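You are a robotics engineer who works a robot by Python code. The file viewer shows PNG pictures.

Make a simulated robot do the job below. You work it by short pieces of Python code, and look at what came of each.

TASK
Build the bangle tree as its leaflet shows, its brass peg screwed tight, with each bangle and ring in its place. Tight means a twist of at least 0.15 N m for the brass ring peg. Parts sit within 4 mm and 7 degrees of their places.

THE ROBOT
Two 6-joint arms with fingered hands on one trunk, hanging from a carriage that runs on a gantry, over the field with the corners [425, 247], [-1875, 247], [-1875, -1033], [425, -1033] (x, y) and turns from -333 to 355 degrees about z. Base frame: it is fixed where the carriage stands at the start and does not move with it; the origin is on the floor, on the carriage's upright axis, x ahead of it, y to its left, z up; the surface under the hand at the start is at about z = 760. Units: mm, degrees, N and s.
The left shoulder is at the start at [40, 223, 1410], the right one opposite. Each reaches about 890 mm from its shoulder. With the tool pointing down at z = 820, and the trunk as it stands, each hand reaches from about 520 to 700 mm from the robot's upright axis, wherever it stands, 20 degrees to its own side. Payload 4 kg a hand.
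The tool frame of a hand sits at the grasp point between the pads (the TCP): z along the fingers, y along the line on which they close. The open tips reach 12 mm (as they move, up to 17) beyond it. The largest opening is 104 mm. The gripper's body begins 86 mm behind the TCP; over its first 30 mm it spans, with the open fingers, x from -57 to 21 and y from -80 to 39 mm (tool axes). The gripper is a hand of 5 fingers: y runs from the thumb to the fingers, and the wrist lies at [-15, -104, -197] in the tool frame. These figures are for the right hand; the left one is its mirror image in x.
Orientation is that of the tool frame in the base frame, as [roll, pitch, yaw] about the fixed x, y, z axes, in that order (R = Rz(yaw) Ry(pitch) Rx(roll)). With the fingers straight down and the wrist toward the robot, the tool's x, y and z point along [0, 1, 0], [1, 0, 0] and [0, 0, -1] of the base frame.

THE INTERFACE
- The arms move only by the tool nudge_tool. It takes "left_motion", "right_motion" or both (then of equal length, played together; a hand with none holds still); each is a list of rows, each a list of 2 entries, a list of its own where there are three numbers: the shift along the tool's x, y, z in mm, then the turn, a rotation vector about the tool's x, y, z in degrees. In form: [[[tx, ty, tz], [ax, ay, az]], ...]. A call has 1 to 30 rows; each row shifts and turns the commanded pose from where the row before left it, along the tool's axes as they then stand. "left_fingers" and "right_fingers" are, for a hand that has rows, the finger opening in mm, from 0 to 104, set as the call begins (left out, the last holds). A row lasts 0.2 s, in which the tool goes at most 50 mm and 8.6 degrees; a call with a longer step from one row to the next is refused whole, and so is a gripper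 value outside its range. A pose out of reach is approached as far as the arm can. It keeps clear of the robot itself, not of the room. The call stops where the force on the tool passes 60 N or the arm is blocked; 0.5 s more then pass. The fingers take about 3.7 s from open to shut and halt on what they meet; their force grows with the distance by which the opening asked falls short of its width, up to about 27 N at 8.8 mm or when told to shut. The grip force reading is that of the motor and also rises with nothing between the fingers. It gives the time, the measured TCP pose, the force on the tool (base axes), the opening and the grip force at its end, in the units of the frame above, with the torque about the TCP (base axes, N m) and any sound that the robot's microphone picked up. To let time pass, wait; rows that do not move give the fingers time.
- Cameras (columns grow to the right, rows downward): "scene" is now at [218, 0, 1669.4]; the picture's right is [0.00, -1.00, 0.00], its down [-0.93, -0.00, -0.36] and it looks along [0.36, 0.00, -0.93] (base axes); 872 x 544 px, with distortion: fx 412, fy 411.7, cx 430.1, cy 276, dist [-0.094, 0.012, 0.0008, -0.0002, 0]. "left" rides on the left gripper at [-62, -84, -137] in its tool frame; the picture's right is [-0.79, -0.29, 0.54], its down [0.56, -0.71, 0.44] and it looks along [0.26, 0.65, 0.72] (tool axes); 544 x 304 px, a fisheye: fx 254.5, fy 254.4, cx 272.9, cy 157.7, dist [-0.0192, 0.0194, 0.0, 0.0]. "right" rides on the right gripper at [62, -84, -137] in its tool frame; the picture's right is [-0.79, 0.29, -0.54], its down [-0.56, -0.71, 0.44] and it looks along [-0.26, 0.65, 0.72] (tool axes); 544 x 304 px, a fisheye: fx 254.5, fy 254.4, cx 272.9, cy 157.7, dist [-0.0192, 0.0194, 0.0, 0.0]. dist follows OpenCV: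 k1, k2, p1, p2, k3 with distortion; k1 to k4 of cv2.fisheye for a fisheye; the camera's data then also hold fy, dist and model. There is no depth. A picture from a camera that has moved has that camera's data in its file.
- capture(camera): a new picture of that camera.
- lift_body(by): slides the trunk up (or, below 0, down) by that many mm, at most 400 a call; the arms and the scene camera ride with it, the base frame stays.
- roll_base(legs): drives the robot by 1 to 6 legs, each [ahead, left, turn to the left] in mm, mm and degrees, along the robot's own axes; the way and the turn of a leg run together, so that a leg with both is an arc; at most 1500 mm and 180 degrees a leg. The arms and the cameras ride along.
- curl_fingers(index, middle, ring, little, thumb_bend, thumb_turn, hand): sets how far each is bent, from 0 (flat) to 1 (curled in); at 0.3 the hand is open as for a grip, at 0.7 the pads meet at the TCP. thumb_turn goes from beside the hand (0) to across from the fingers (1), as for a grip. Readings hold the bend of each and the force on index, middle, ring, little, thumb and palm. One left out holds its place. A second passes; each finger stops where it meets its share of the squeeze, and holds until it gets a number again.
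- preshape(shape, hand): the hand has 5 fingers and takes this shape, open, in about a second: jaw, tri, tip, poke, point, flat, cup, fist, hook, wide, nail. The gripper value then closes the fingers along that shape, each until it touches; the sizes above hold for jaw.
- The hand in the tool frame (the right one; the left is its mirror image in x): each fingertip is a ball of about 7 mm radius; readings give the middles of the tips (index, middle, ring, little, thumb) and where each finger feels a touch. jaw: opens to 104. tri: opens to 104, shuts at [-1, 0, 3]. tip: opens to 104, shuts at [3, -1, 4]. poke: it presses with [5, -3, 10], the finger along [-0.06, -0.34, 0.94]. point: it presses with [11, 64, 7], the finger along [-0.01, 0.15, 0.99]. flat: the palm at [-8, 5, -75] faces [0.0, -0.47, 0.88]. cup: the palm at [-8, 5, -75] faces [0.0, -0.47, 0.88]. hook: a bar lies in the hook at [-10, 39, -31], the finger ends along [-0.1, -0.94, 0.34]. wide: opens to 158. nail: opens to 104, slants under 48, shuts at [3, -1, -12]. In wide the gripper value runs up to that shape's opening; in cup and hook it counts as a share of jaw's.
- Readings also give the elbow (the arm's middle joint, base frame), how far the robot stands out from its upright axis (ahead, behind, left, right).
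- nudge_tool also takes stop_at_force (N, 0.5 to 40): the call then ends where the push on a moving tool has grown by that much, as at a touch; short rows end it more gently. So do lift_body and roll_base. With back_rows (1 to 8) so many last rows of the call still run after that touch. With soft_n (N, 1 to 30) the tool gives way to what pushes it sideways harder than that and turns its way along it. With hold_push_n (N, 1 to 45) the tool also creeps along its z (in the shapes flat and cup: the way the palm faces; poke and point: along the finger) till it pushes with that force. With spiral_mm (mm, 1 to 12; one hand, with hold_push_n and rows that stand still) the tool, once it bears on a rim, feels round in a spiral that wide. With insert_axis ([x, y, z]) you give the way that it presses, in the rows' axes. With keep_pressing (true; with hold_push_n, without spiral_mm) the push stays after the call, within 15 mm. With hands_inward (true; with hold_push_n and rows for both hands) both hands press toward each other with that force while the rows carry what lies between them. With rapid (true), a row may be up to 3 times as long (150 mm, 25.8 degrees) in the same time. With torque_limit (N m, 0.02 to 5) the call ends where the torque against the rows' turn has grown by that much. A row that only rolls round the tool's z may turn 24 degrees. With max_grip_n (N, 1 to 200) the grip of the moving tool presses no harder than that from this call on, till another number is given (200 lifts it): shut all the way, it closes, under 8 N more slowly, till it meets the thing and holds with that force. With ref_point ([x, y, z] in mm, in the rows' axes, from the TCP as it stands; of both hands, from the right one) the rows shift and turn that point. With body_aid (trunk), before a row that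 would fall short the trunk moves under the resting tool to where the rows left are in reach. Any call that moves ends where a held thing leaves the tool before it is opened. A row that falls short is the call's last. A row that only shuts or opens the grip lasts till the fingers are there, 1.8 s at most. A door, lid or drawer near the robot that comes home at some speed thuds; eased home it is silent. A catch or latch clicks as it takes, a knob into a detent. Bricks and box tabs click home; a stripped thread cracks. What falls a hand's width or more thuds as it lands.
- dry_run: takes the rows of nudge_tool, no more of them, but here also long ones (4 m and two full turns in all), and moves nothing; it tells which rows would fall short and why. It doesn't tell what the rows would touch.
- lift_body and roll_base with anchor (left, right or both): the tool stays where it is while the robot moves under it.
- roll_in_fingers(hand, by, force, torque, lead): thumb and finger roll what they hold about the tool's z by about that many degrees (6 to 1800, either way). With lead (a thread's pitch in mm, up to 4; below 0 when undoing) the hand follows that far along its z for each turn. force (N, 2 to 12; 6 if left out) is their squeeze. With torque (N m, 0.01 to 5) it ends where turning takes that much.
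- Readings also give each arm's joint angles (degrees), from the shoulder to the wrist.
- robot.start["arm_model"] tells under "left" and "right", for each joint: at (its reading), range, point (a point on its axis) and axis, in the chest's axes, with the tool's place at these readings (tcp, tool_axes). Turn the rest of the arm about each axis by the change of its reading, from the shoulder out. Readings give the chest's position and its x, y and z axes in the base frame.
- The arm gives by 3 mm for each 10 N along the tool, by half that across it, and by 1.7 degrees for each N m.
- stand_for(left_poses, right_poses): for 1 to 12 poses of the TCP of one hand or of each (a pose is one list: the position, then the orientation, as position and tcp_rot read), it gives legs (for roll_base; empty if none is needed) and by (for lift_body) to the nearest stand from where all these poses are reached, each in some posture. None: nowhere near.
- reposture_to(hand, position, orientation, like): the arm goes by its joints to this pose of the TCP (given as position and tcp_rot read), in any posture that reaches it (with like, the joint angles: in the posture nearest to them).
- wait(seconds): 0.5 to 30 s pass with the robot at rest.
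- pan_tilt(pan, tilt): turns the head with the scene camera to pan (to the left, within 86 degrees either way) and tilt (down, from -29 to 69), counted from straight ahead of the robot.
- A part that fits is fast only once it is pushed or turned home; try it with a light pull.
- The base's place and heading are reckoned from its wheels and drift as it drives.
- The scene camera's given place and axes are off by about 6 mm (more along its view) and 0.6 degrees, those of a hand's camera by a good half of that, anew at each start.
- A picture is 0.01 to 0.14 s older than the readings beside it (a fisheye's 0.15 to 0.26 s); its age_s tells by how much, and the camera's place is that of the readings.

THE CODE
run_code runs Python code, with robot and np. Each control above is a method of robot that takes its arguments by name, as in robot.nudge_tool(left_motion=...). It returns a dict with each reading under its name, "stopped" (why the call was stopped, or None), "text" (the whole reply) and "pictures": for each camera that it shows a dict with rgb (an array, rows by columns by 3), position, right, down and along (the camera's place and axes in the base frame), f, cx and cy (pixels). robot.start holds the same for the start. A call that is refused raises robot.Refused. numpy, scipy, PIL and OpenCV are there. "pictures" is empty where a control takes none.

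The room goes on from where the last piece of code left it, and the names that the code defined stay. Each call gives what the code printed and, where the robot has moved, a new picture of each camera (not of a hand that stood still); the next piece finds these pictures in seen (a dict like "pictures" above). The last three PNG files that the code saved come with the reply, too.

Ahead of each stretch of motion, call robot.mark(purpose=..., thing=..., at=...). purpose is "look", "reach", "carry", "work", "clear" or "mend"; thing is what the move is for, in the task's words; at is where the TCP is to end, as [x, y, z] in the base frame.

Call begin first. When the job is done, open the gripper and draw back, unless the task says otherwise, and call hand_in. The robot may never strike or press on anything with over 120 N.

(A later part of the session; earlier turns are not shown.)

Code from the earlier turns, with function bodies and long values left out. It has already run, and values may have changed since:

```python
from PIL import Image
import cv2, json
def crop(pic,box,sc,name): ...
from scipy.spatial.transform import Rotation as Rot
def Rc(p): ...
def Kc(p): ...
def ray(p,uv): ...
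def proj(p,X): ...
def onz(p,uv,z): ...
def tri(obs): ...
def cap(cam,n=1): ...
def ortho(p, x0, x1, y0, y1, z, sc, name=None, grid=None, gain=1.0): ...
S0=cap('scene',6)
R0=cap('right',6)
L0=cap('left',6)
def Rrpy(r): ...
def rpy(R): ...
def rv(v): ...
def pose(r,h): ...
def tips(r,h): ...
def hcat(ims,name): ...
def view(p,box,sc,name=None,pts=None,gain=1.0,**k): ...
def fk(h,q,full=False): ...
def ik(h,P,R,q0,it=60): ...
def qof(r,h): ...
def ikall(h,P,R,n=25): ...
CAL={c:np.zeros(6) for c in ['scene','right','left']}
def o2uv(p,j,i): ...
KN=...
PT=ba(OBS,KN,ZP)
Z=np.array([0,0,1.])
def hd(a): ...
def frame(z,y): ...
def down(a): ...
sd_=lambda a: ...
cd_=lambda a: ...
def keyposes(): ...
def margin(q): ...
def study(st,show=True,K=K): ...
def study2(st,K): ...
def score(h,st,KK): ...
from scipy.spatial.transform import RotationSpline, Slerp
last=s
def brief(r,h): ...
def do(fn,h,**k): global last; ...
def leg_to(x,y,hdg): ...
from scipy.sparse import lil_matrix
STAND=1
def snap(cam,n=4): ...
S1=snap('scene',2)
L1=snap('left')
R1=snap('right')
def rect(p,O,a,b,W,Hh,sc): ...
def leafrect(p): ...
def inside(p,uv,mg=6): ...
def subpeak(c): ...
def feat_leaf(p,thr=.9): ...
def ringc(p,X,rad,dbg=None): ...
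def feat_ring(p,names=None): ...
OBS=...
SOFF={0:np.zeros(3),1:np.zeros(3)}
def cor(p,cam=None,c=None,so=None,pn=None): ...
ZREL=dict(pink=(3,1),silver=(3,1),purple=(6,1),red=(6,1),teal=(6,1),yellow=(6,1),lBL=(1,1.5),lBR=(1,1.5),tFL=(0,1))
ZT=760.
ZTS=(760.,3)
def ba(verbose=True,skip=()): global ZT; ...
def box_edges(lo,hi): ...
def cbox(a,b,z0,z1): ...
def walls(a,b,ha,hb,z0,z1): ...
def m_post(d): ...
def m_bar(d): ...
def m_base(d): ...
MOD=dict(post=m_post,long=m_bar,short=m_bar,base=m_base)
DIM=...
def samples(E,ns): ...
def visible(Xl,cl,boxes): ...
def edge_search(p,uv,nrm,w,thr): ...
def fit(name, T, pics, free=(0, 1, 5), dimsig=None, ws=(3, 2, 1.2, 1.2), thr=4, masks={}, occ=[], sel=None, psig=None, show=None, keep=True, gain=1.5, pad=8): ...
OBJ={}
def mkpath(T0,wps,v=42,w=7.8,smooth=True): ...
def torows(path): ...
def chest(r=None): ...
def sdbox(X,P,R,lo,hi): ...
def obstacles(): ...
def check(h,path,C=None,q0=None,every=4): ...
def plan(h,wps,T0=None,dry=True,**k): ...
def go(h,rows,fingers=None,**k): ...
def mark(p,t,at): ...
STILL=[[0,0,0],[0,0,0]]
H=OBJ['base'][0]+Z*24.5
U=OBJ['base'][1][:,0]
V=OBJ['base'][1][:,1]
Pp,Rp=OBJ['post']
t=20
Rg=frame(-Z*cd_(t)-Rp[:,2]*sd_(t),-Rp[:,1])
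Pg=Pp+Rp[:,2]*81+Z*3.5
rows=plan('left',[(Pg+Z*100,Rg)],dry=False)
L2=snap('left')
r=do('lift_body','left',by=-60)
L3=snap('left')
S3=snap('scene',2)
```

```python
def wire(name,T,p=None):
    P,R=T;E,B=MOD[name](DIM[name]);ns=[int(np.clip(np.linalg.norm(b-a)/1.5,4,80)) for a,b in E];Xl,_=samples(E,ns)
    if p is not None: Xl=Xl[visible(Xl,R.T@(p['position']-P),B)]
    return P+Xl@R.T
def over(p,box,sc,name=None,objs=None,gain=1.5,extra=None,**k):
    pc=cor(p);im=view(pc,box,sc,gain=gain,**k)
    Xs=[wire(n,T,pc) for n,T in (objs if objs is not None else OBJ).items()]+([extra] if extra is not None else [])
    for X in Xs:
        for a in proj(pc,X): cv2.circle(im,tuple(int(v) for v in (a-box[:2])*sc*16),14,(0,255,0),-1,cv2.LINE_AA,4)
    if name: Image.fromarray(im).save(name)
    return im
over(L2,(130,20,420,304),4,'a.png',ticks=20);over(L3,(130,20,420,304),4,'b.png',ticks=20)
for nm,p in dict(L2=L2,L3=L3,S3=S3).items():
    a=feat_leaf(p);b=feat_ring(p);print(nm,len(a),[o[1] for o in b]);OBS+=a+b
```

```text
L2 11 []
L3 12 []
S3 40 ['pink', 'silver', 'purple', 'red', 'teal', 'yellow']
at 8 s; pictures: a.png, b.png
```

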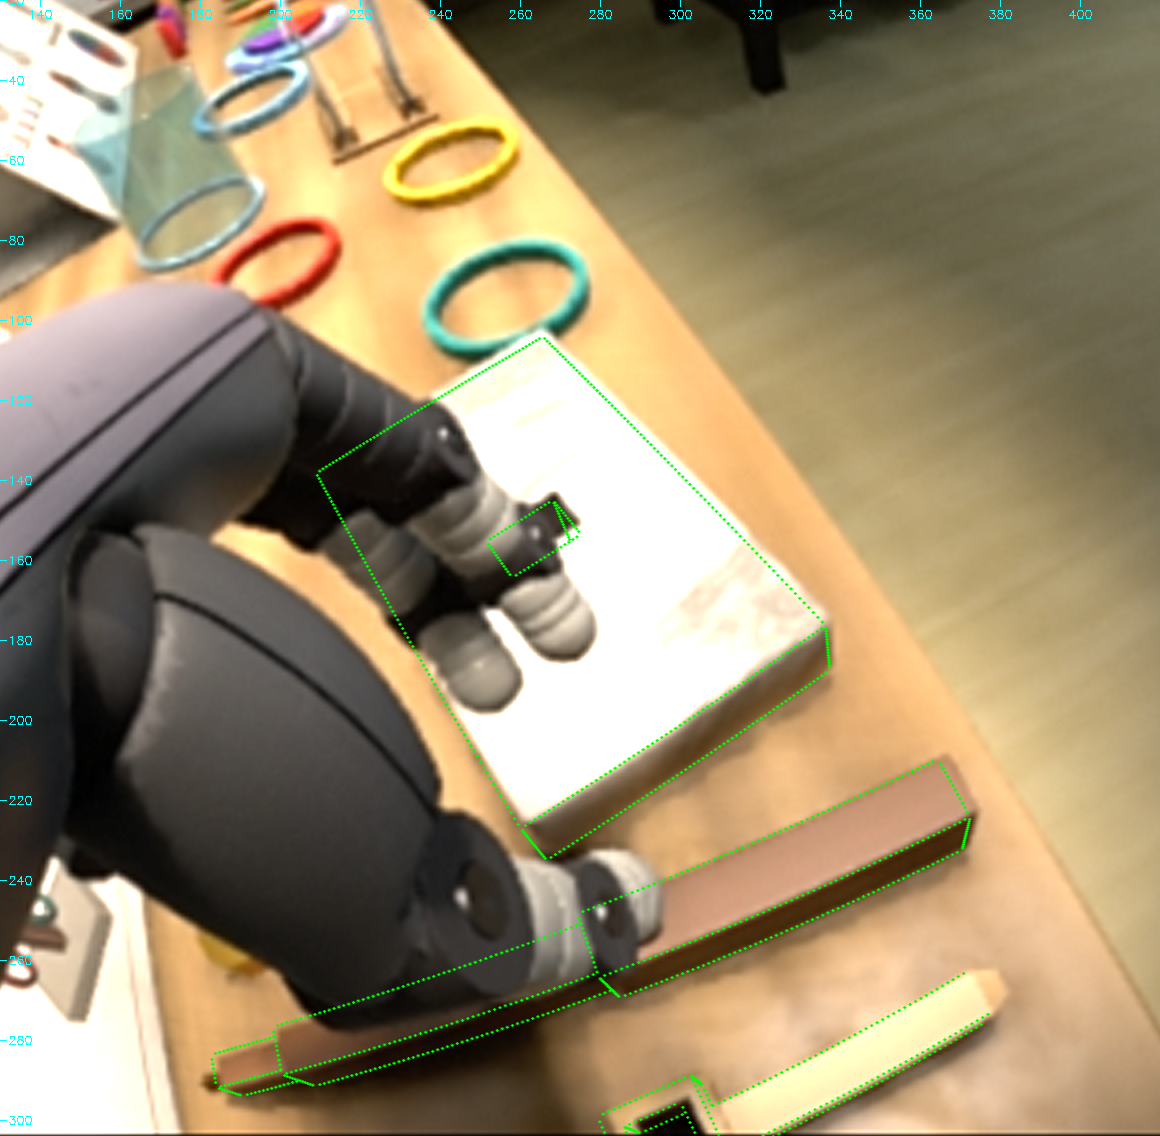

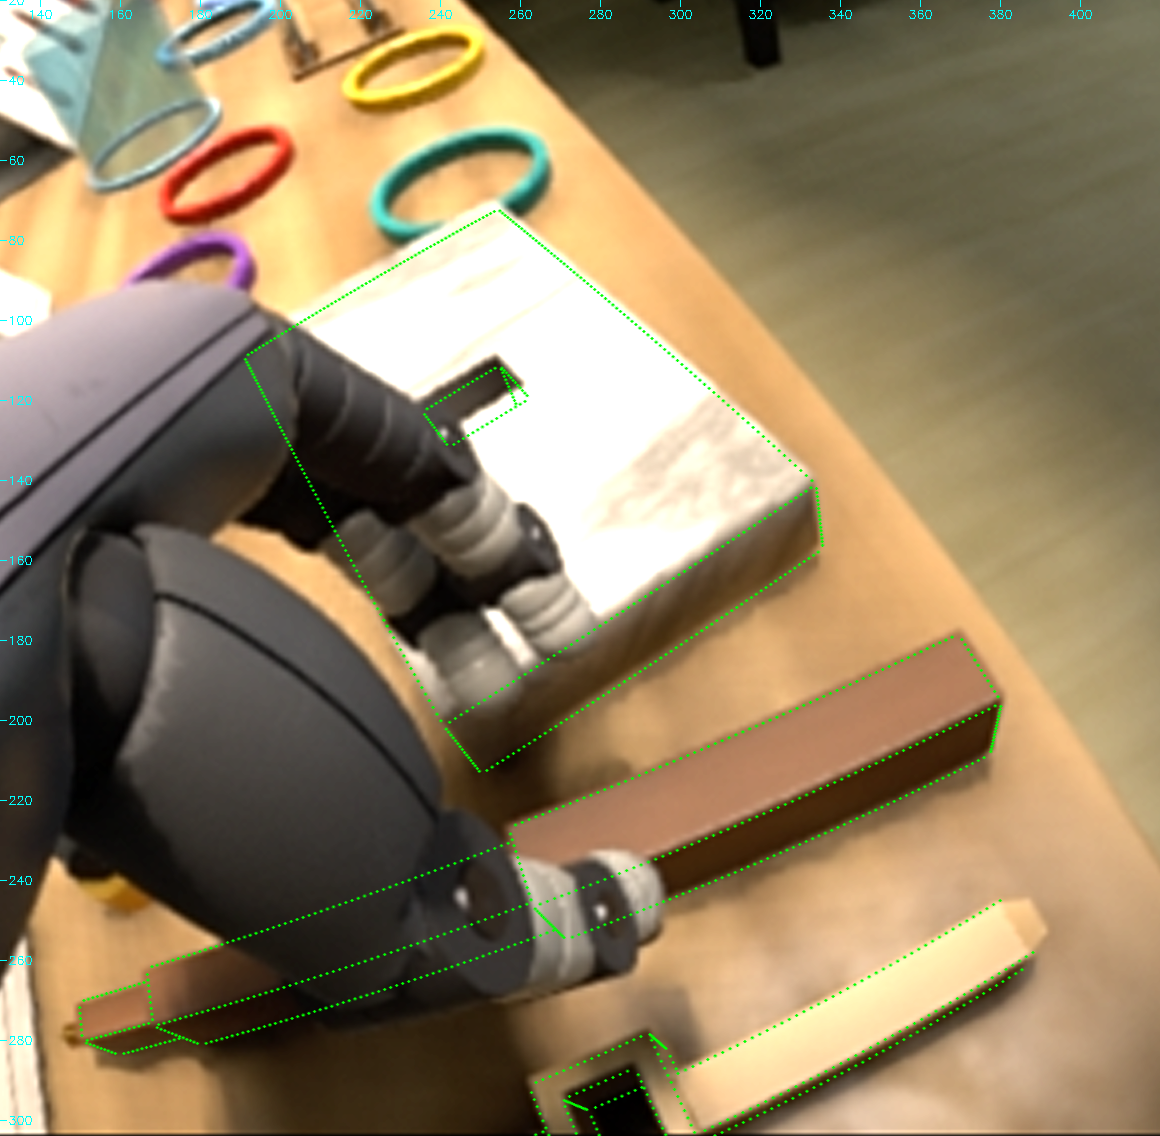

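```python
for p in (L0,L1,L2,L3):
    P,R=pose(p['r'],'left');C,Rb=chest(p['r']);Pf,Rf=fk('left',qof(p['r'],'left'))
    print(R.T@(p['position']-P),rpy(R.T@p['Ro']),'| fk',C+Rb@Pf-P,np.degrees(Rot.from_matrix(R.T@Rb@Rf).as_rotvec()))
EM=[]
def edges(p,name,T,w=2,thr=4,masks=(),occ=(),sel=None,key=None,sig=.6):
    pc=cor(p);P,R=T;E,B=MOD[name](DIM[name]);ns=[int(np.clip(np.linalg.norm(b-a)/2.5,3,20)) for a,b in E];Xl,Tl=samples(E,ns);X=P+Xl@R.T
    ok=visible(Xl,R.T@(pc['position']-P),B)
    for on,(oP,oR) in occ: ok&=visible((X-oP)@oR,oR.T@(pc['position']-oP),MOD[on](DIM[on])[1])
    uv=proj(pc,X);ok&=inside(pc,uv,4)
    t=proj(pc,X+.5*Tl@R.T)-uv;t/=np.linalg.norm(t,axis=1,keepdims=True);n=np.c_[-t[:,1],t[:,0]]
    # drop samples with another visible edge close by
    ns2=[int(np.linalg.norm(b-a))+2 for a,b in E];X2,_=samples(E,ns2);e2=np.repeat(np.arange(len(E)),ns2);v2=visible(X2,R.T@(pc['position']-P),B);u2=proj(pc,P+X2[v2]@R.T);e2=e2[v2];e1=np.repeat(np.arange(len(E)),ns)
    D=np.linalg.norm(uv[:,None]-u2[None],axis=2);D[e1[:,None]==e2[None]]=99;ok&=D.min(1)>2.2
    if sel is not None: ok&=sel(Xl,X)
    for poly in list(masks)+p.get('masks',[]): ok&=np.array([cv2.pointPolygonTest(np.array(poly,np.float32),(float(a),float(b)),True)<-2 for a,b in uv])
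    i=np.nonzero(ok)[0]
    if not len(i): return []
    off,good,g=edge_search(pc,uv[i],n[i],w,thr)
    return [dict(p=p,name=name,key=key or name,ns=ns,i=i[good],uv=(uv[i]+n[i]*off[:,None])[good],n=n[i][good],w=np.clip(g[good]/12,.3,1)/sig)] if good.any() else []
LBODY=[(0,304),(0,140),(30,160),(95,115),(165,88),(195,92),(245,122),(205,160),(240,205),(240,222),(256,228),(262,262),(225,279),(200,268),(150,232),(140,262),(110,304)]
for p in (L2,L3): p['masks']=[LBODY,[(195,95),(245,120),(268,146),(281,178),(272,187),(252,200),(236,190),(200,160)],[(250,228),(290,231),(297,250),(288,263),(250,272)]]
DIM0={k:v.copy() for k,v in DIM.items()}
DSIG=dict(post=[.5]*6+[1,1,1],base=[1,1,3,.5,.5],long=[.5,.5,1,.5,.5,.5,1.5,1e-3],short=[.5,.5,1,.5,.5,.5,1.5,1e-3])
TAB={k:OBJ[k] for k in OBJ}   # poses as they lay on the table
def ba2(verbose=True,pns=(.4,.07)):
    global ZT
    from collections import Counter
    from scipy.optimize._numdiff import approx_derivative,group_columns
    cnt=Counter(o[1] for o in OBS);names=sorted(n for n in cnt if cnt[n]>1);ni={n:i for i,n in enumerate(names)}
    cams=['scene','right','left'];pics=[]
    for q in [o[0] for o in OBS+KN]+[e['p'] for e in EM]:
        if not any(q is a for a in pics): pics.append(q)
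    sts=[k for k in SOFF if k!=STAND];keys=sorted({e['key'] for e in EM});dn=sorted({e['name'] for e in EM})
    grp=[[o for o in OBS if o[0] is p and o[1] in ni] for p in pics];kg=[[o for o in KN if o[0] is p] for p in pics];eg=[[e for e in EM if e['p'] is p] for p in pics]
    gi=[np.array([ni[o[1]] for o in g],int) for g in grp];gu=[np.array([o[2] for o in g]).reshape(-1,2) for g in grp];gs=[np.array([o[3] for o in g])[:,None] for g in grp]
    X0=[PT[n] if n in PT else tri([(cor(o[0]),o[2]) for o in OBS if o[1]==n])[0] for n in names]
    sig=np.array([6,6,8,.6,.6,.6]+[3.5,3.5,5,.35,.35,.35]*2);o1=18;o2=o1+3*len(sts);o3=o2+6*len(pics);ok_=o3+1;od=ok_+6*len(keys);do_={};o4=od
    for n in dn: do_[n]=(o4,o4+len(DIM[n]));o4+=len(DIM[n])
    x=np.r_[np.concatenate([CAL[c] for c in cams]),np.ravel([SOFF[k] for k in sts]),np.ravel([p.get('pn',np.zeros(6)) for p in pics]),ZT,np.zeros(6*len(keys)),np.concatenate([DIM[n] for n in dn]),np.ravel(X0)]
    def T_(x,k):
        j=ok_+6*keys.index(k);return TAB[k][0]+x[j:j+3],rv(x[j+3:j+6])@TAB[k][1]
    zn=[n for n in ZREL if n in ni]
    def res(x,pat=False):
        X=x[o4:].reshape(-1,3);r=[];dep=[];ch={}
        for k,p in enumerate(pics):
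            ci=cams.index(p['cam'])*6;si=o1+3*sts.index(p['stand']) if p['stand'] in sts else None
            so=x[si:si+3] if si else np.zeros(3);pn=x[o2+6*k:o2+6*k+6];pc=cor(p,c=x[ci:ci+6],so=so,pn=pn)
            base=list(range(ci,ci+6))+list(range(o2+6*k,o2+6*k+6))+(list(range(si,si+3)) if si else [])
            if len(gi[k]):
                r.append(((proj(pc,X[gi[k]])-gu[k])/gs[k]).ravel())
                if pat:
                    for i in gi[k]: dep+=[base+[o4+3*i,o4+3*i+1,o4+3*i+2]]*2
            for e in eg[k]:
                ck=(e['key'],tuple(e['ns']));a,b=do_[e['name']]
                if ck not in ch:
                    P,R=T_(x,e['key']);ch[ck]=P+samples(MOD[e['name']](x[a:b])[0],e['ns'])[0]@R.T
                r.append(((proj(pc,ch[ck][e['i']])-e['uv'])*e['n']).sum(1)*e['w']);e['res']=r[-1]/e['w'];j=ok_+6*keys.index(e['key'])
                if pat: dep+=[base+list(range(j,j+6))+list(range(a,b))]*len(e['i'])
            if kg[k]:
                pc=cor(p,c=x[ci:ci+6],so=np.zeros(3),pn=pn)
                for o in kg[k]:
                    r.append((proj(pc,o[1])[0]-o[2])/o[3]);dep+=[base]*2
        r.append([(X[ni[n],2]-x[o3]-ZREL[n][0])/ZREL[n][1] for n in zn]);dep+=[[o3,o4+3*ni[n]+2] for n in zn]
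        r.append(x[:o3]/np.r_[sig,[5,5,.5]*len(sts),([pns[0]]*3+[pns[1]]*3)*len(pics)]);dep+=[[i] for i in range(o3)]
        r.append([(x[o3]-ZTS[0])/ZTS[1]]);dep+=[[o3]]
        for k in keys:
            P,R=T_(x,k);j=ok_+6*keys.index(k)
            if k in MOD:
                up=-R[:,0] if k=='post' else R[:,2];r.append([(P[2]-x[o3]-(12 if k=='post' else 0))/.1,up[0]/3e-4,up[1]/3e-4]);dep+=[[o3]+list(range(j,j+6))]*3
            r.append(x[j:j+6]/10);dep+=[[i] for i in range(j,j+6)]
        for n in dn:
            a,b=do_[n];r.append((x[a:b]-DIM0[n])/DSIG[n]);dep+=[[i] for i in range(a,b)]
        return dep if pat else np.concatenate(r)
    dep=res(x,True);Sp=lil_matrix((len(dep),len(x)),dtype=int)
    for i,d in enumerate(dep): Sp[i,d]=1
    Sp=Sp.tocsr();gc=group_columns(Sp)
    for it in range(10):
        f=res(x);J=approx_derivative(res,x,method='2-point',abs_step=1e-4,f0=f,sparsity=(Sp,gc)).toarray();w=1/(1+(f/2)**2) if it>1 else 1/np.sqrt(1+(f/2)**2)
        A=J.T@(J*w[:,None]);dx=-np.linalg.solve(A+1e-6*np.eye(len(x)),J.T@(w*f));x+=dx
        if it>3 and np.abs(dx).max()<.03: break
    f=res(x);sd=np.sqrt(np.diag(np.linalg.inv(A)))
    for i,c in enumerate(cams): CAL[c]=x[6*i:6*i+6]
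    for i,k in enumerate(sts): SOFF[k]=x[o1+3*i:o1+3*i+3]
    for k,p in enumerate(pics): p['pn']=x[o2+6*k:o2+6*k+6]
    ZT=x[o3];new={k:T_(x,k) for k in keys};TAB.update(new)
    for n in dn: DIM[n]=x[do_[n][0]:do_[n][1]].copy()
    for n,i in ni.items(): PT[n]=x[o4+3*i:o4+3*i+3]
    if verbose:
        for i,c in enumerate(cams): print(c,CAL[c],sd[6*i:6*i+6])
        print('SOFF',SOFF,'table',round(ZT,2),round(sd[o3],2))
        for k,p in enumerate(pics):
            print(' pic',p['cam'],p['r']['time_s'],len(gi[k]),np.median(np.linalg.norm(proj(cor(p),x[o4:].reshape(-1,3)[gi[k]])-gu[k],axis=1)).round(2) if len(gi[k]) else '',p['pn'],[(e['key'],len(e['i']),float(np.median(np.abs(e['res'])).round(2))) for e in eg[k]])
        for k in keys: print(k,TAB[k][0],rpy(TAB[k][1]),sd[ok_+6*keys.index(k):][:6])
        print(DIM);print({n:np.round(PT[n],1).tolist() for n in names if n[0]!='f'})
notable=lambda Xl,X:X[:,2]>ZT+1.5
DIM['base'][2]=27;DIM0['base'][2]=27
def remeasure(w):
    EM.clear()
    for p,ns in VIS:
        for n in ns: EM.extend(edges(p,n,TAB[n],w,sel=notable,sig=1. if p['cam']=='scene' else .7))
VIS=[(S0,['post','base','long','short']),(S1,['post','base','long','short']),(S3,['base']),(R0,['post','base','long']),(L0,['short']),(L1,['post','base']),(L2,['post','base','long']),(L3,['post','base','long'])]
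OBS=[o for o in OBS if o[1] not in('b1','b2','b3','sb')]
for w in (3,2,1.3):
    remeasure(w);ba2(w<2)
OBJ.update(TAB)
over(L3,(130,20,420,304),4,'b.png',ticks=20,gain=1.2,circ=[(x,7) for x in tips(L3['r'],'left')]);
```

```text
[ -60.14  -84.54 -137.55] [  31.46  -33.   -160.  ] | fk [ 0.79 -0.77  0.21] [-0.1   0.16 -0.1 ]
[ -60.35  -85.7  -137.85] [  31.31  -32.92 -159.72] | fk [ 0.7   1.29 -0.07] [-0.09  0.05  0.08]
[ -62.77  -83.98 -138.35] [  31.32  -32.89 -159.99] | fk [ 1.59  0.07 -0.98] [ 0.08 -0.02 -0.06]
[ -63.54  -83.54 -138.18] [  31.22  -32.96 -159.89] | fk [0.23 0.65 0.98] [ 0.11  0.12 -0.08]
scene [-2.09 -8.78 -3.37  0.33 -0.33 -0.37] [1.24 1.77 1.09 0.13 0.09 0.09]
right [-0.74  0.41 -6.49 -0.28 -0.56  0.18] [0.95 1.01 1.3  0.14 0.12 0.09]
left [ 4.   -2.48  5.38 -0.87 -0.06  0.27] [0.58 0.78 0.81 0.09 0.09 0.1 ]
SOFF {0: array([-0.23, -1.85,  0.  ]), 1: array([0., 0., 0.])} table 761.93 1.19
 pic scene 0.0 50 0.08 [-0.15 -0.   -0.1   0.   -0.05  0.  ] [('post', 41, 0.67), ('base', 42, 0.17), ('long', 46, 0.3), ('short', 34, 0.08)]
 pic right 0.0 33 0.06 [ 0.06  0.    0.14 -0.02  0.02 -0.01] [('post', 82, 0.1), ('base', 93, 0.16), ('long', 56, 0.17)]
 pic left 0.0 1 0.34 [ 0.25 -0.18 -0.21  0.02  0.1  -0.02] [('short', 105, 0.1)]
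 pic scene 2.2 45 0.08 [ 0.08 -0.01  0.08  0.02  0.02 -0.01] [('post', 94, 0.22), ('base', 64, 0.11), ('long', 109, 0.28), ('short', 100, 0.14)]
 pic left 2.2 27 0.07 [-0.28 -0.08 -0.16  0.01 -0.11  0.14] [('post', 19, 0.59), ('base', 34, 0.21)]
 pic right 2.2 3 0.15 [-0.07  0.   -0.17  0.01 -0.04  0.02] []
 pic left 6.3 11 0.04 [-0.3   0.09  0.3   0.   -0.01  0.03] [('post', 90, 0.16), ('base', 54, 0.21), ('long', 32, 0.14)]
 pic left 7.6 12 0.07 [ 1.63  0.14  0.11 -0.04  0.01 -0.15] [('post', 83, 0.14), ('base', 66, 0.3), ('long', 67, 0.3)]
 pic scene 7.6 46 0.04 [ 0.06 -0.01  0.01 -0.01  0.01  0.  ] [('base', 64, 0.1)]
base [ 394.6  -115.03  761.95] [-0.   -0.   10.07] [0.59 0.54 1.19 0.02 0.02 0.15]
long [423.87  68.54 761.89] [ 0.    0.   91.54] [0.54 0.52 1.19 0.02 0.02 0.16]
post [323.75  17.68 773.96] [126.7   90.   124.67] [0.56 0.57 1.19 0.02 0.02 0.12]
short [512.5  171.55 761.92] [-0.   -0.   69.48] [1.07 0.77 1.19 0.02 0.02 0.23]
{'post': array([ 24.58,  17.85,  19.19,  13.63,  13.92,   9.69,  99.14, 189.63, 211.92]), 'long': array([ 29.84,  24.66,  18.82,  20.03,  14.37,  12.09,  14.48, 164.  ]), 'short': array([ 24.45,  19.99,  19.76,  14.61,  10.47,  12.28,  11.56, 134.  ]), 'base': array([ 98.8 , 168.8 ,  26.04,  25.36,  18.74])}
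{'lBL': [561.9, 67.3, 764.8], 'lBR': [563.5, -353.1, 763.7], 'lTR': [714.6, -353.1, 1024.1], 'pink': [494.0, -119.4, 764.7], 'purple': [491.7, -282.5, 767.9], 'red': [461.5, -379.2, 767.6], 'silver': [533.9, -182.8, 768.5], 'tFL': [757.5, 224.5, 761.7], 'teal': [365.1, -263.3, 767.9], 'yellow': [352.7, -399.5, 767.4]}
at 8 s; pictures: b.png
```

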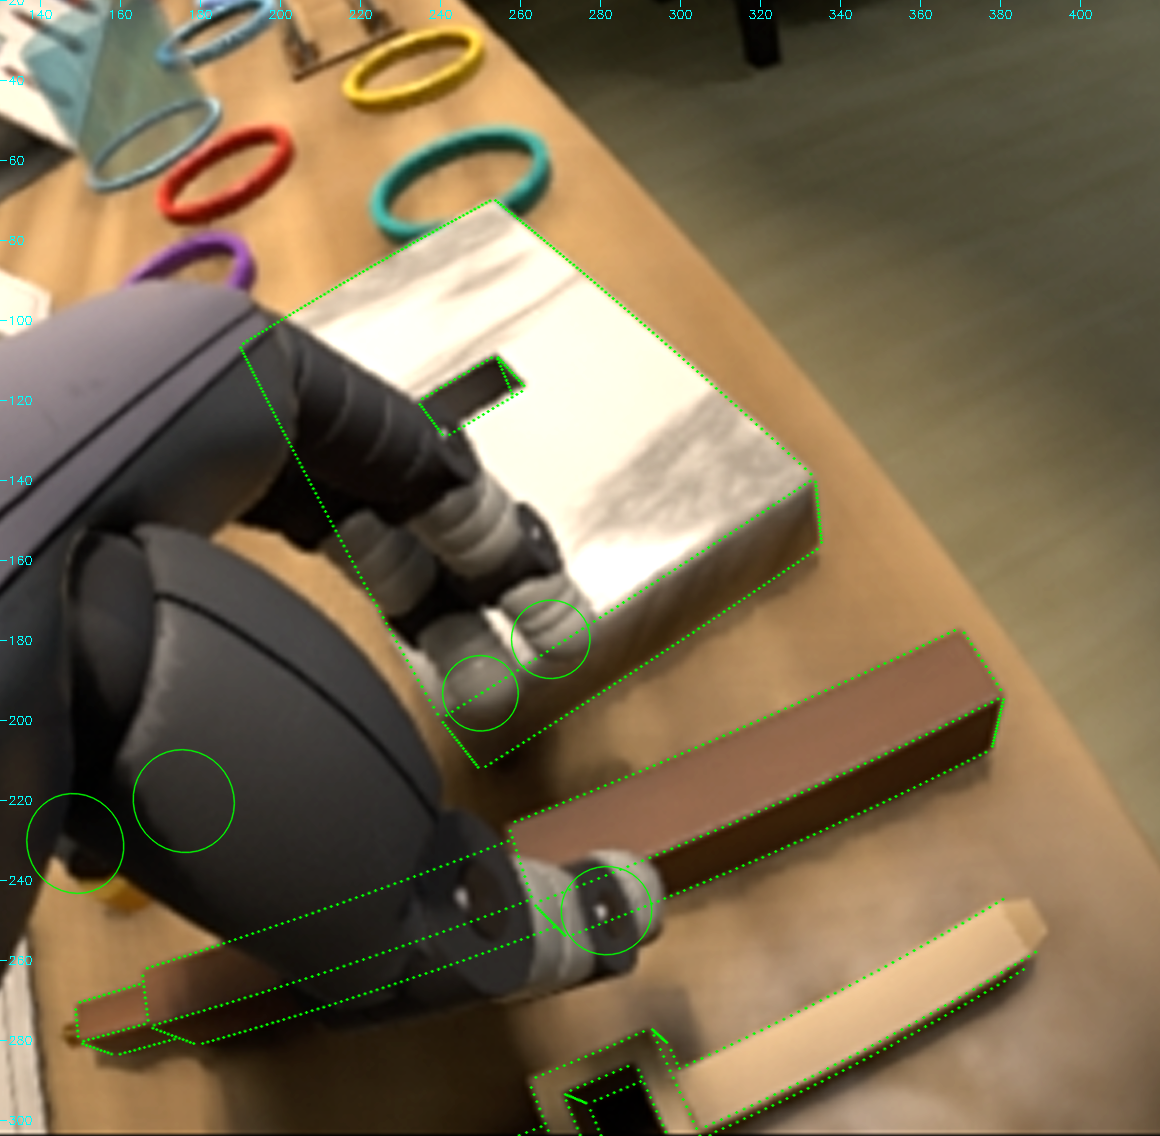

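```python
MOUNT={'left':(np.array([-62,-84,-137.5]),Rrpy([31.3,-32.94,-159.9]))}
Mx=np.diag([-1.,1,1]);MOUNT['right']=(Mx@MOUNT['left'][0],Mx@MOUNT['left'][1]@Mx)
def best(r,h,p=None):
    P,R=pose(r,h);C,Rb=chest(r);Pf,Rf=fk(h,qof(r,h));Ps=[P,C+Rb@Pf];Rs=[R,Rb@Rf];w=[1,.7]
    if p is not None:
        g=p.get('given',p);Rt=Rc(g)@MOUNT[h][1].T;Ps.append(g['position']-Rt@MOUNT[h][0]);Rs.append(Rt);w.append(1)
    return np.average(Ps,0,w),Rot.from_matrix(Rs).mean(w).as_matrix()
def repose(p):
    h=p['cam']
    if h=='scene': return p
    p.setdefault('given',{k:p[k] for k in('position','right','down','along')})
    P,R=p['T']=best(p['r'],h,p);p['position']=P+R@MOUNT[h][0];p['Ro']=R@MOUNT[h][1];p['right'],p['down'],p['along']=p['Ro'].T;p.pop('pn',None);return p
def snap(cam,n=4):
    p=cap(cam,n);p['cam']=cam;p['stand']=STAND;p['r']={k:v for k,v in last.items() if k!='pictures'};return repose(p)
for p in (L0,L1,L2,L3,R0,R1): repose(p)
def tipsp(p): return p['T'][0]+np.array(p['r'][p['cam']+'_fingertips'])@p['T'][1].T
def tcp_from(p):  # TCP pose implied by the refined picture pose
    h=p['cam'];pc=cor(p);Rm=MOUNT[h][1]@rv(CAL[h][3:]);Pm=MOUNT[h][0]+MOUNT[h][1]@CAL[h][:3];R=Rc(pc)@Rm.T;return pc['position']-R@Pm,R
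tr=tipsp(R0);tl=tipsp(L0);t3=tipsp(L3);t2=tipsp(L2)
KN=[(S0,tr[0],(627.3,288),1.5),(S0,tr[4],(644.5,355),1.5),(S0,tl[0],(222.3,198.5),1.5),(S0,tl[4],(204.5,254.5),1.5),
    (R0,tr[0],(280,141),2),(R0,tr[1],(299.5,154),2),(R0,tr[4],(241,286),3),(L0,tl[0],(261,142.5),2),(L0,tl[1],(242,157),2),(L0,tl[4],(303,294),3),
    (L3,t3[0],(269.3,175.8),1.5),(L3,t3[1],(251,188.3),1.5),(L3,t3[4],(284,244.5),1.5)]
for w in (2,1.3):
    ba2(False,(.6,.07));remeasure(w)
ba2(True,(.6,.07));OBJ.update(TAB)
print(L3['T'][0],tcp_from(L3)[0],rpy(tcp_from(L3)[1]))
```

```text
scene [-2.06 -8.06 -2.5   0.43 -0.32 -0.39] [1.4  1.87 1.27 0.13 0.09 0.1 ]
right [-0.4   1.4  -4.85 -0.24 -0.5   0.2 ] [1.06 1.08 1.36 0.15 0.12 0.1 ]
left [ 4.05 -1.01  6.23 -0.81 -0.16  0.28] [0.58 0.64 0.83 0.1  0.1  0.1 ]
SOFF {0: array([ 0.18, -1.27,  0.04]), 1: array([0., 0., 0.])} table 759.68 0.99
 pic scene 0.0 50 0.07 [-0.19  0.05 -0.24 -0.01 -0.03  0.01] [('post', 41, 0.67), ('base', 42, 0.16), ('long', 46, 0.28), ('short', 35, 0.09)]
 pic right 0.0 33 0.06 [ 0.06  0.18  0.2  -0.02  0.   -0.03] [('post', 82, 0.1), ('base', 93, 0.19), ('long', 57, 0.19)]
 pic left 0.0 1 0.35 [ 0.23 -0.2  -0.31  0.01  0.04 -0.01] [('short', 108, 0.1)]
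 pic scene 2.2 45 0.08 [ 0.1  -0.04  0.12  0.02  0.02 -0.02] [('post', 94, 0.2), ('base', 64, 0.13), ('long', 107, 0.26), ('short', 102, 0.13)]
 pic left 2.2 27 0.06 [-0.42 -0.38 -0.08  0.03 -0.07  0.14] [('post', 19, 0.57), ('base', 34, 0.18)]
 pic right 2.2 3 0.14 [-0.07 -0.13 -0.27  0.01 -0.02  0.04] []
 pic left 6.3 11 0.05 [-0.37  0.25  0.02 -0.   -0.01  0.02] [('post', 90, 0.18), ('base', 54, 0.22), ('long', 32, 0.09)]
 pic left 7.6 12 0.06 [ 1.52  0.28  0.48 -0.06  0.03 -0.12] [('post', 83, 0.15), ('base', 67, 0.31), ('long', 58, 0.31)]
 pic scene 7.6 46 0.05 [ 0.06 -0.06  0.09 -0.01  0.01 -0.  ] [('base', 64, 0.12)]
base [ 396.32 -115.01  759.7 ] [-0.   -0.   10.06] [0.54 0.57 1.   0.02 0.02 0.15]
long [425.7   68.89 759.64] [ 0.   0.  91.7] [0.48 0.5  1.   0.02 0.02 0.17]
post [325.45  18.01 771.7 ] [114.81  90.   112.76] [0.5  0.58 0.99 0.02 0.02 0.13]
short [513.21 172.39 759.68] [-0.   -0.   69.56] [1.13 0.71 1.   0.02 0.02 0.23]
{'post': array([ 24.41,  17.87,  19.2 ,  13.65,  13.94,   9.71,  99.18, 189.75, 212.06]), 'long': array([ 29.94,  24.47,  18.47,  20.11,  14.45,  11.9 ,  14.56, 164.  ]), 'short': array([ 24.44,  19.95,  20.  ,  14.61,  10.48,  12.27,  11.7 , 134.  ]), 'base': array([ 98.92, 169.19,  25.99,  25.36,  18.75])}
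{'lBL': [563.9, 67.7, 762.6], 'lBR': [565.7, -353.5, 761.4], 'lTR': [716.6, -353.3, 1022.9], 'pink': [495.9, -119.4, 762.5], 'purple': [493.7, -282.7, 765.7], 'red': [463.4, -379.6, 765.4], 'silver': [535.9, -182.8, 766.5], 'tFL': [759.1, 225.5, 759.5], 'teal': [366.8, -263.5, 765.7], 'yellow': [354.5, -400.1, 764.9]}
[408.05  15.48 818.86] [406.72  16.06 817.83] [179.83  19.73  -2.55]
at 8 s; pictures: none, as the robot has not moved
```

```python
Pp,Rp=OBJ['post'];t=20
Rg=frame(-Z*cd_(t)-Rp[:,2]*sd_(t),-Rp[:,1]);Pg=Pp+Rp[:,2]*80+Z*4.5
rows=torows(mkpath(tcp_from(L3),[(Pg+Z*20,Rg),(Pg,Rg)],v=5,smooth=False))
mark('reach','post of the bangle tree',Pg)
r=go('left',rows,stop_at_force=5);print(Pg,best(r,'left')[0])
if not r['stopped']:
    r=go('left',[STILL]*2,0);print(r['text'])
L4=snap('left')
over(L4,(130,100,420,304),5,'a.png',ticks=20,gain=1.2);
```

```text
t 9.7 stop: stopped in row 8 (left hand): the force on the tool changed by as much as was asked; the commanded pose now lies on the row's line, as far along as the tool got | P [407.2, 15.0, 794.4] rot [-179.8, 20.1, -1.9] F [0.4, 1.4, 2.3] M [-0.06, -0.01, 0.01] open 35.5 gf 0.1 ff [0.0, 2.4, 0.0, 0.0, 0.0, 0.1] q [27.4, 21.1, 0.0, 53.2, 55.5, -101.7, -84.3] chest [-86.7, -240.4, 1350.3]
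   extra {'left_touch': [None, [12.8, 39.0, 1.1], None, None, None], "left joints allow a turn about the tool's z of": [10.0, -220.0], 'stopped in row 8 (left hand)': "the force on the tool changed by as much as was asked; the commanded pose now lies on the row's line, as far along as the tool got"}
[405.39  15.16 776.2 ] [407.17  15.71 794.15]
at 10 s; pictures: scene, left, a.png
```

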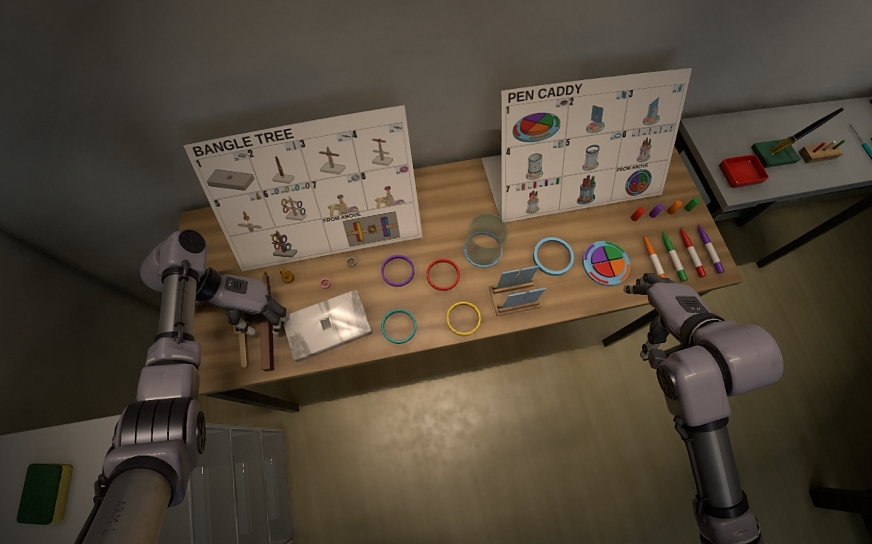

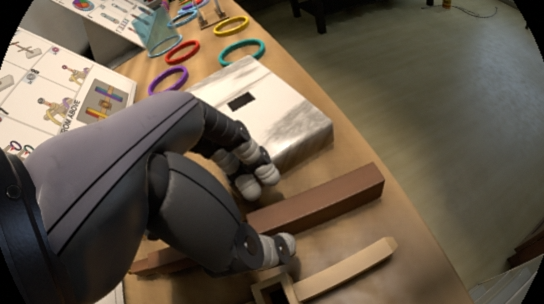

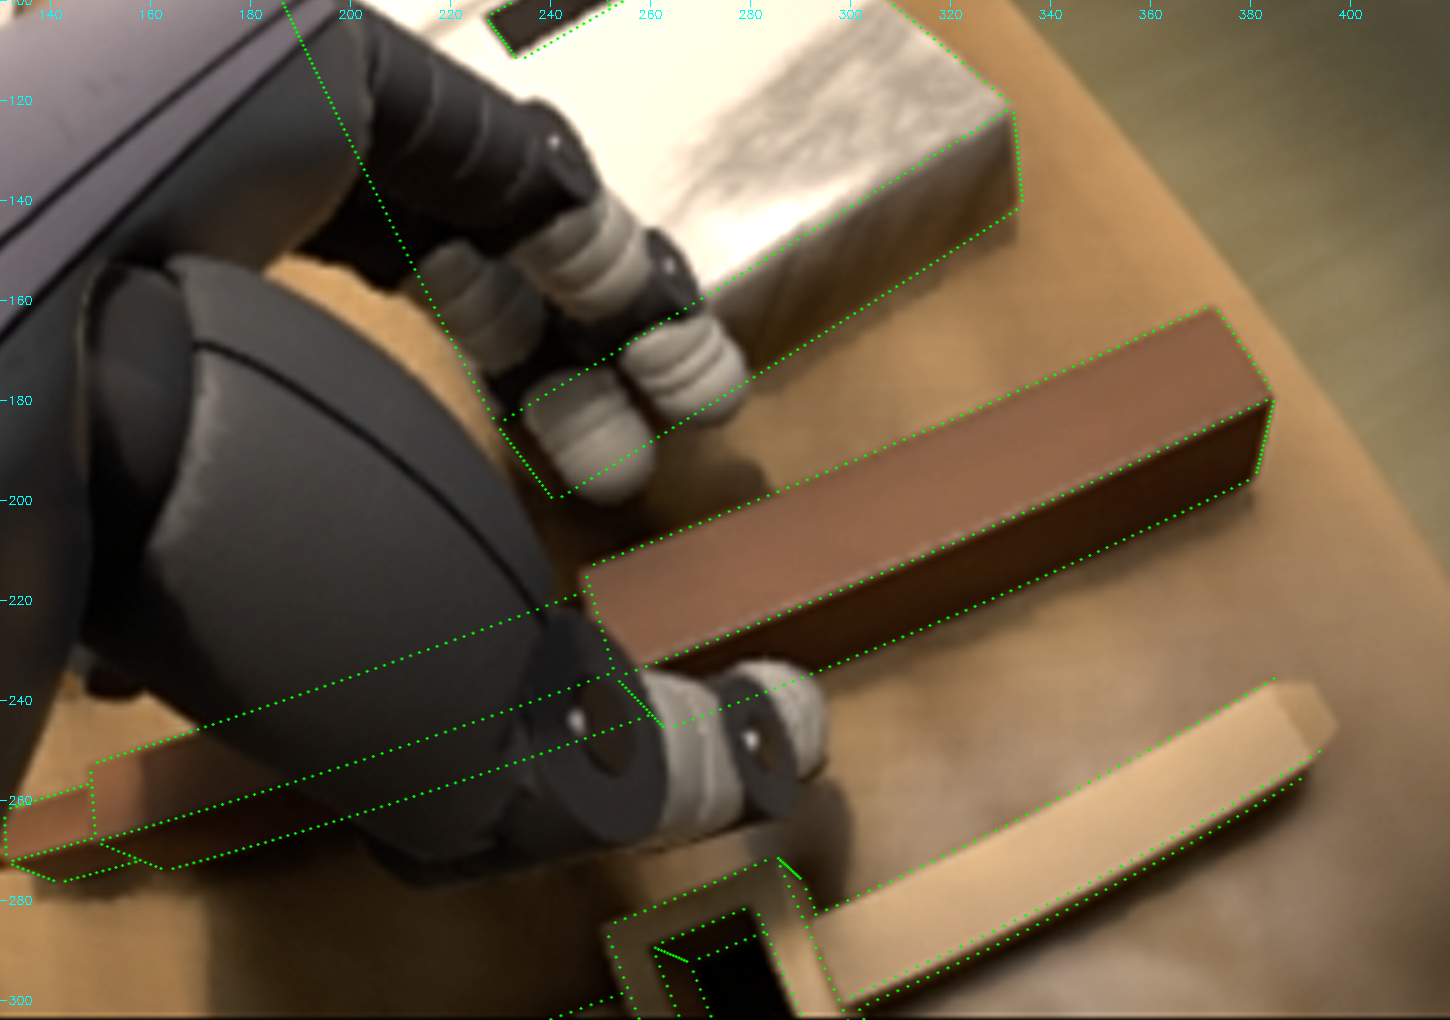

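```python
ax=Rp[:,2]
Rg2=rv(-9*ax)@Rg
print(Rg2[:,1],Rg2[:,2])
tp=np.array([[-7,20,3.5],[10,20,4.4],[-.5,-20.5,3]])
Pg2=Pp+ax*63+Rp[:,1]*1.8;Pg2[2]=772.5-(Rg2@tp[1])[2]
print(Pg2,(Pg2+tp@Rg2.T-Pp)@Rp)
Rpi=np.c_[U,V,Z];Gp=(Rg2.T@(Pp-Pg2),Rg2.T@Rp)
def tcp_for(T,G): R=T[1]@G[1].T;return T[0]-R@G[0],R
H=OBJ['base'][0]+Z*DIM['base'][2]
Ti=tcp_for((H+Z*15,Rpi),Gp)
check('left',mkpath((Pg2,Rg2),[(Pg2+Z*40,Rg2),(Pg2+[0,-30,90],Slerp([0,1],Rot.from_matrix([Rg2,Ti[1]]))(.33).as_matrix()),Ti,(Ti[0]-Z*38,Ti[1])]),every=2)
```

```text
[-0.04 -0.99  0.16] [-0.35 -0.13 -0.93]
[388.47  17.56 776.83] [[ -7.37 -18.09  55.23]
 [ -0.8  -19.14  70.89]
 [  0.69  21.63  61.5 ]]
   0 [388.  18. 777.] [  29.   23.   43.   64. -100.  -94.] err 0.0 dq 10
   2 [388.  16. 810.] [  21.   26.   61.   70. -103.  -84.] err 0.0 dq 13
   4 [388.   2. 842.] [  8.  31.  87.  75. -92. -78.] err 0.0 dq 12
   6 [389. -14. 864.] [ -3.  34. 104.  73. -78. -77.] err 0.0 dq 8
   8 [389. -38. 866.] [-11.  30. 113.  63. -64. -81.] err 0.0 dq 6
   10 [390. -63. 865.] [-17.  22. 117.  52. -53. -91.] err 0.0 dq 6
   12 [390. -88. 864.] [ -21.   12.  117.   48.  -41. -108.] err 0.0 dq 9
   14 [ 391. -110.  854.] [ -23.    6.  113.   58.  -29. -132.] err 0.0 dq 13
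   16 [ 391. -114.  826.] [ -22.    7.  107.   70.  -26. -146.] err 0.0 dq 3
  clear {'table': (34, 0, 11), 'leaf': (114, 0, 5), 'wall': (257, 0, 2), 'base': (35, 0, 9)}
at 10 s; pictures: none, as the robot has not moved
```

```python
rows=torows(mkpath(L4['T'],[(Pg2+Z*17,Rg2),(Pg2,Rg2)],v=5,smooth=True))
mark('reach','post of the bangle tree',Pg2)
r=go('left',rows,26,stop_at_force=5);print(Pg2,best(r,'left')[0])
if not r['stopped']:
    r=go('left',[STILL]*2,0);print(r['left_fingertips'])
L5=snap('left')
over(L5,(130,100,420,304),5,'a.png',ticks=20,gain=1.2);
```

```text
t 12.0 stop: None | P [388.1, 16.5, 776.7] rot [170.5, 19.8, -5.5] F [-0.6, 1.1, 1.9] M [0.0, 0.02, -0.03] open 25.3 gf 0.1 ff [0.1, 0.9, 0.1, 0.1, 1.6, 0.0] q [28.9, 23.0, 0.0, 42.8, 63.7, -100.5, -94.1] chest [-86.8, -240.4, 1350.4]
   extra {'left_touch': [None, [12.5, 43.5, -10.6], None, None, [5.4, -22.5, 12.4]], "left joints allow a turn about the tool's z of": [0.0, -230.0]}
[388.47  17.56 776.83] [388.18  17.04 776.66]
t 13.7 stop: None | P [387.7, 15.8, 775.4] rot [170.5, 19.9, -5.4] F [-0.7, 0.3, 0.3] M [0.01, -0.02, 0.02] open 11.4 gf 27.2 ff [13.5, 12.2, 0.0, 0.0, 25.9, 0.0] q [28.9, 22.9, 0.0, 42.7, 63.6, -100.4, -94.1] chest [-86.8, -240.6, 1350.4]
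   extra {'left_mean force': [-0.35, 0.3, 0.7], 'left_touch': [[-7.3, 8.6, 3.2], [9.8, 10.0, 3.1], None, None, [0.6, -9.2, 3.2]], 'right_mean force': [0.08, -0.08, -0.3], "left joints allow a turn about the tool's z of": [0.0, -230.0]}
[[-6.6, 13.9, 4.3], [9.7, 13.7, 3.0], [26.5, -7.5, -62.5], [42.1, -8.0, -66.2], [-0.2, -12.9, 1.5]]
at 14 s; pictures: scene, left, a.png
```

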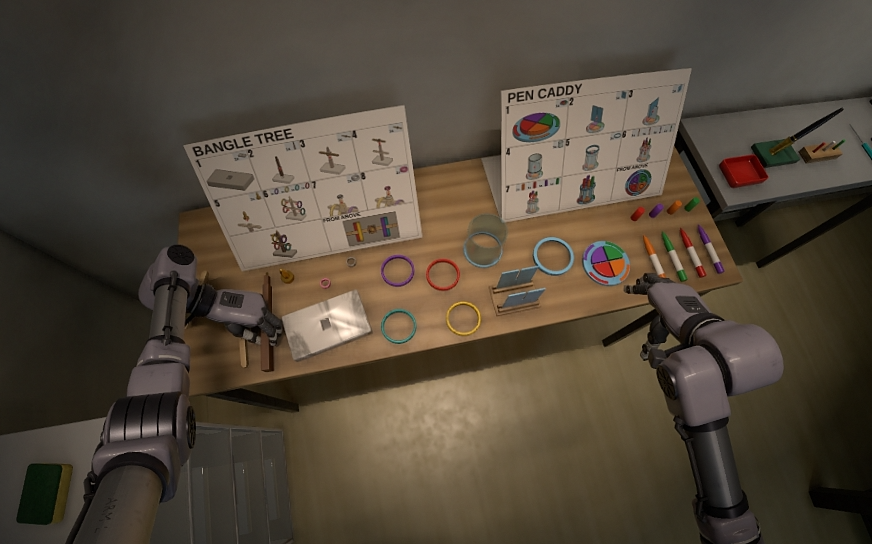

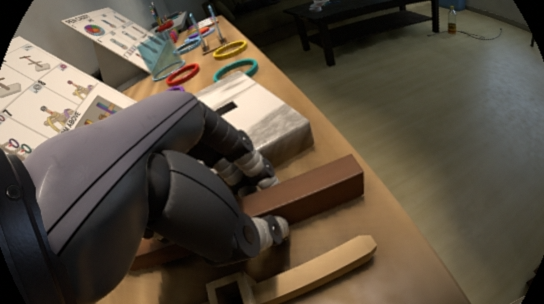

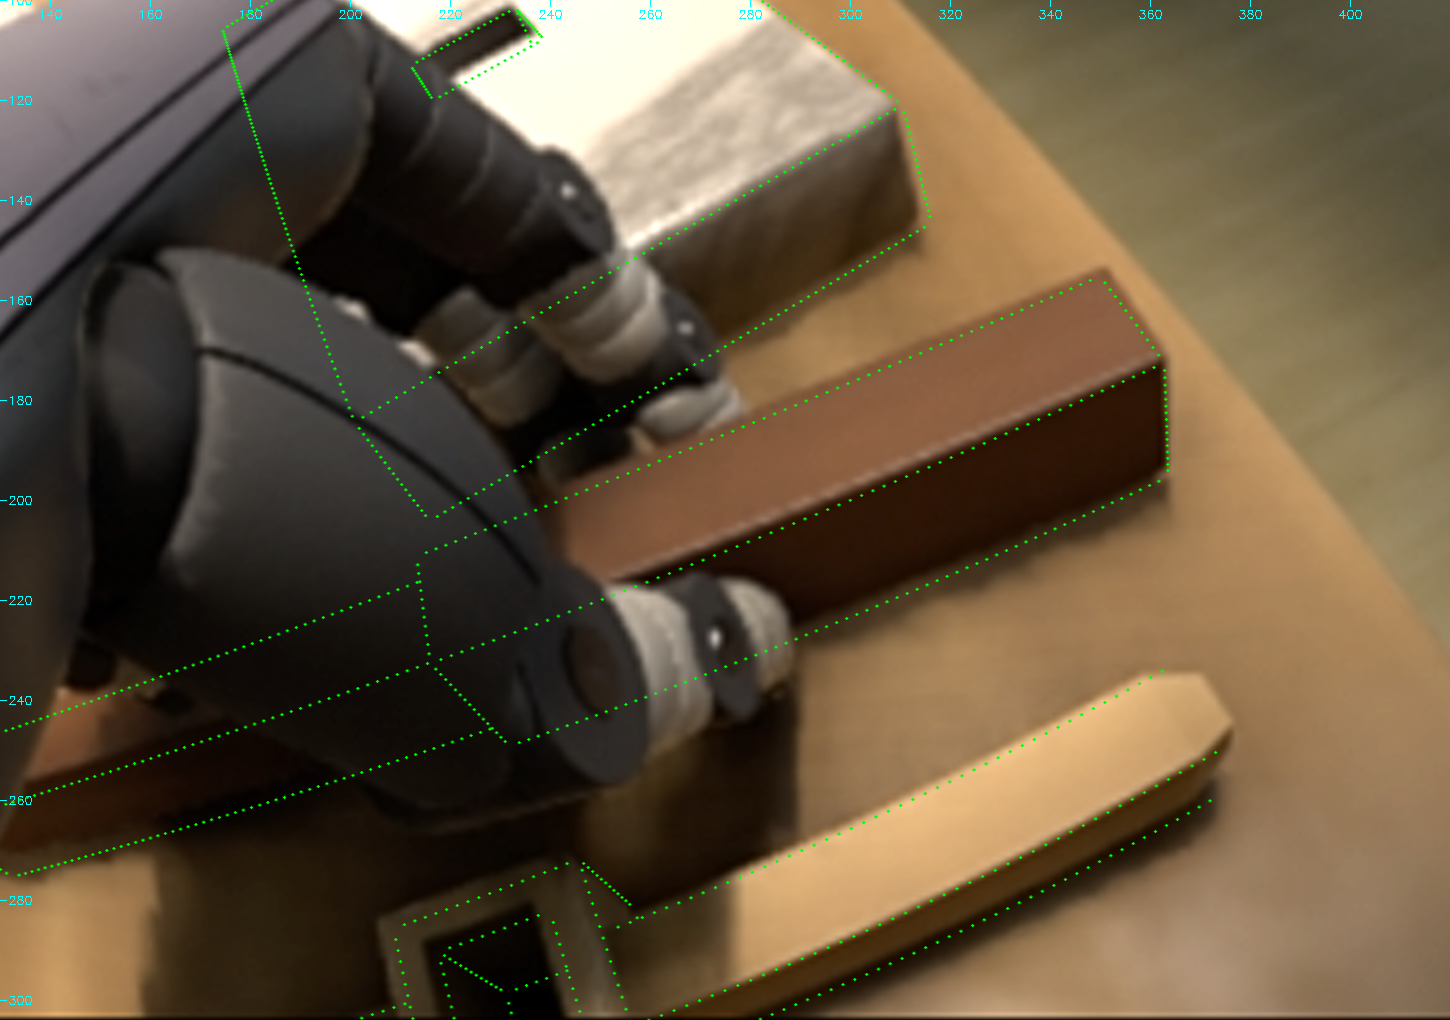

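```python
ZTS=(759.8,.7)
T5=L5['T']
Gp=(T5[1].T@(Pp+[0,-.5,1]-T5[0]),T5[1].T@Rp)
Ti=tcp_for((H+Z*16,Rpi),Gp)
rows=plan('left',[(T5[0]+Z*12,T5[1],8),(T5[0]+Z*42,T5[1],20),(T5[0]+[0,-25,92],Slerp([0,1],Rot.from_matrix([T5[1],Ti[1]]))(.33).as_matrix()),(Ti[0]+[0,20,12],Slerp([0,1],Rot.from_matrix([T5[1],Ti[1]]))(.85).as_matrix()),Ti],T0=T5,w=7)
mark('carry','post of the bangle tree',Ti[0])
r=go('left',rows);print(r.get('left_touch'))
L6=snap('left');S6=snap('scene',2)
def held(T,G): return T[0]+T[1]@G[0],T[1]@G[1]
ob=dict(base=OBJ['base'],post=held(L6['T'],Gp))
over(L6,(220,60,480,260),5,'a.png',ob,ticks=20,gain=1.3);over(S6,(250,240,390,370),7,'b.png',ob,gain=1.3);
```

```text
rows 18
   0 [388.  17. 776.] [  29.   23.   42.   63. -100.  -94.] err 0.0 dq 0
   4 [388.  15. 815.] [  21.   26.   63.   70. -103.  -83.] err 0.0 dq 9
   8 [388.  -8. 862.] [ -1.  34. 102.  74. -80. -77.] err 0.0 dq 8
   12 [391. -55. 873.] [-15.  25. 118.  54. -57. -86.] err 0.0 dq 6
   16 [ 393. -104.  871.] [ -22.    8.  117.   50.  -35. -119.] err 0.0 dq 11
   18 [ 393. -114.  865.] [ -23.    5.  114.   58.  -28. -134.] err 0.0 dq 4
  clear {'table': (33, 0, 11), 'leaf': (113, 0, 5), 'wall': (257, 3, 2), 'base': (33, 0, 9)}
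  dry: every row is in reach
left fingertips at the last pose, as now bent (base frame): [[394.0, -128.0, 857.0], [399.0, -127.0, 874.0], [343.0, -108.0, 912.0], [344.0, -106.0, 928.0], [394.0, -101.0, 865.0]]
t 17.8 stop: None | P [391.1, -112.5, 863.5] rot [-180.0, -70.0, 1.4] F [-0.1, -0.6, 0.3] M [0.0, -0.02, -0.02] open 11.2 gf 27.2 ff [13.8, 11.8, 0.0, 0.0, 25.6, 0.0] q [-23.5, 6.1, 0.0, 113.9, 59.0, -27.8, -134.2] chest [-86.8, -240.5, 1350.4]
   extra {'left_touch': [[-6.5, 9.8, 3.8], [9.8, 8.7, 3.4], None, None, [0.3, -9.2, 3.1]], "left joints allow a turn about the tool's z of": [50.0, -10.0]}
[[-6.5, 9.8, 3.8], [9.8, 8.7, 3.4], None, None, [0.3, -9.2, 3.1]]
at 18 s; pictures: scene, left, a.png, b.png
```

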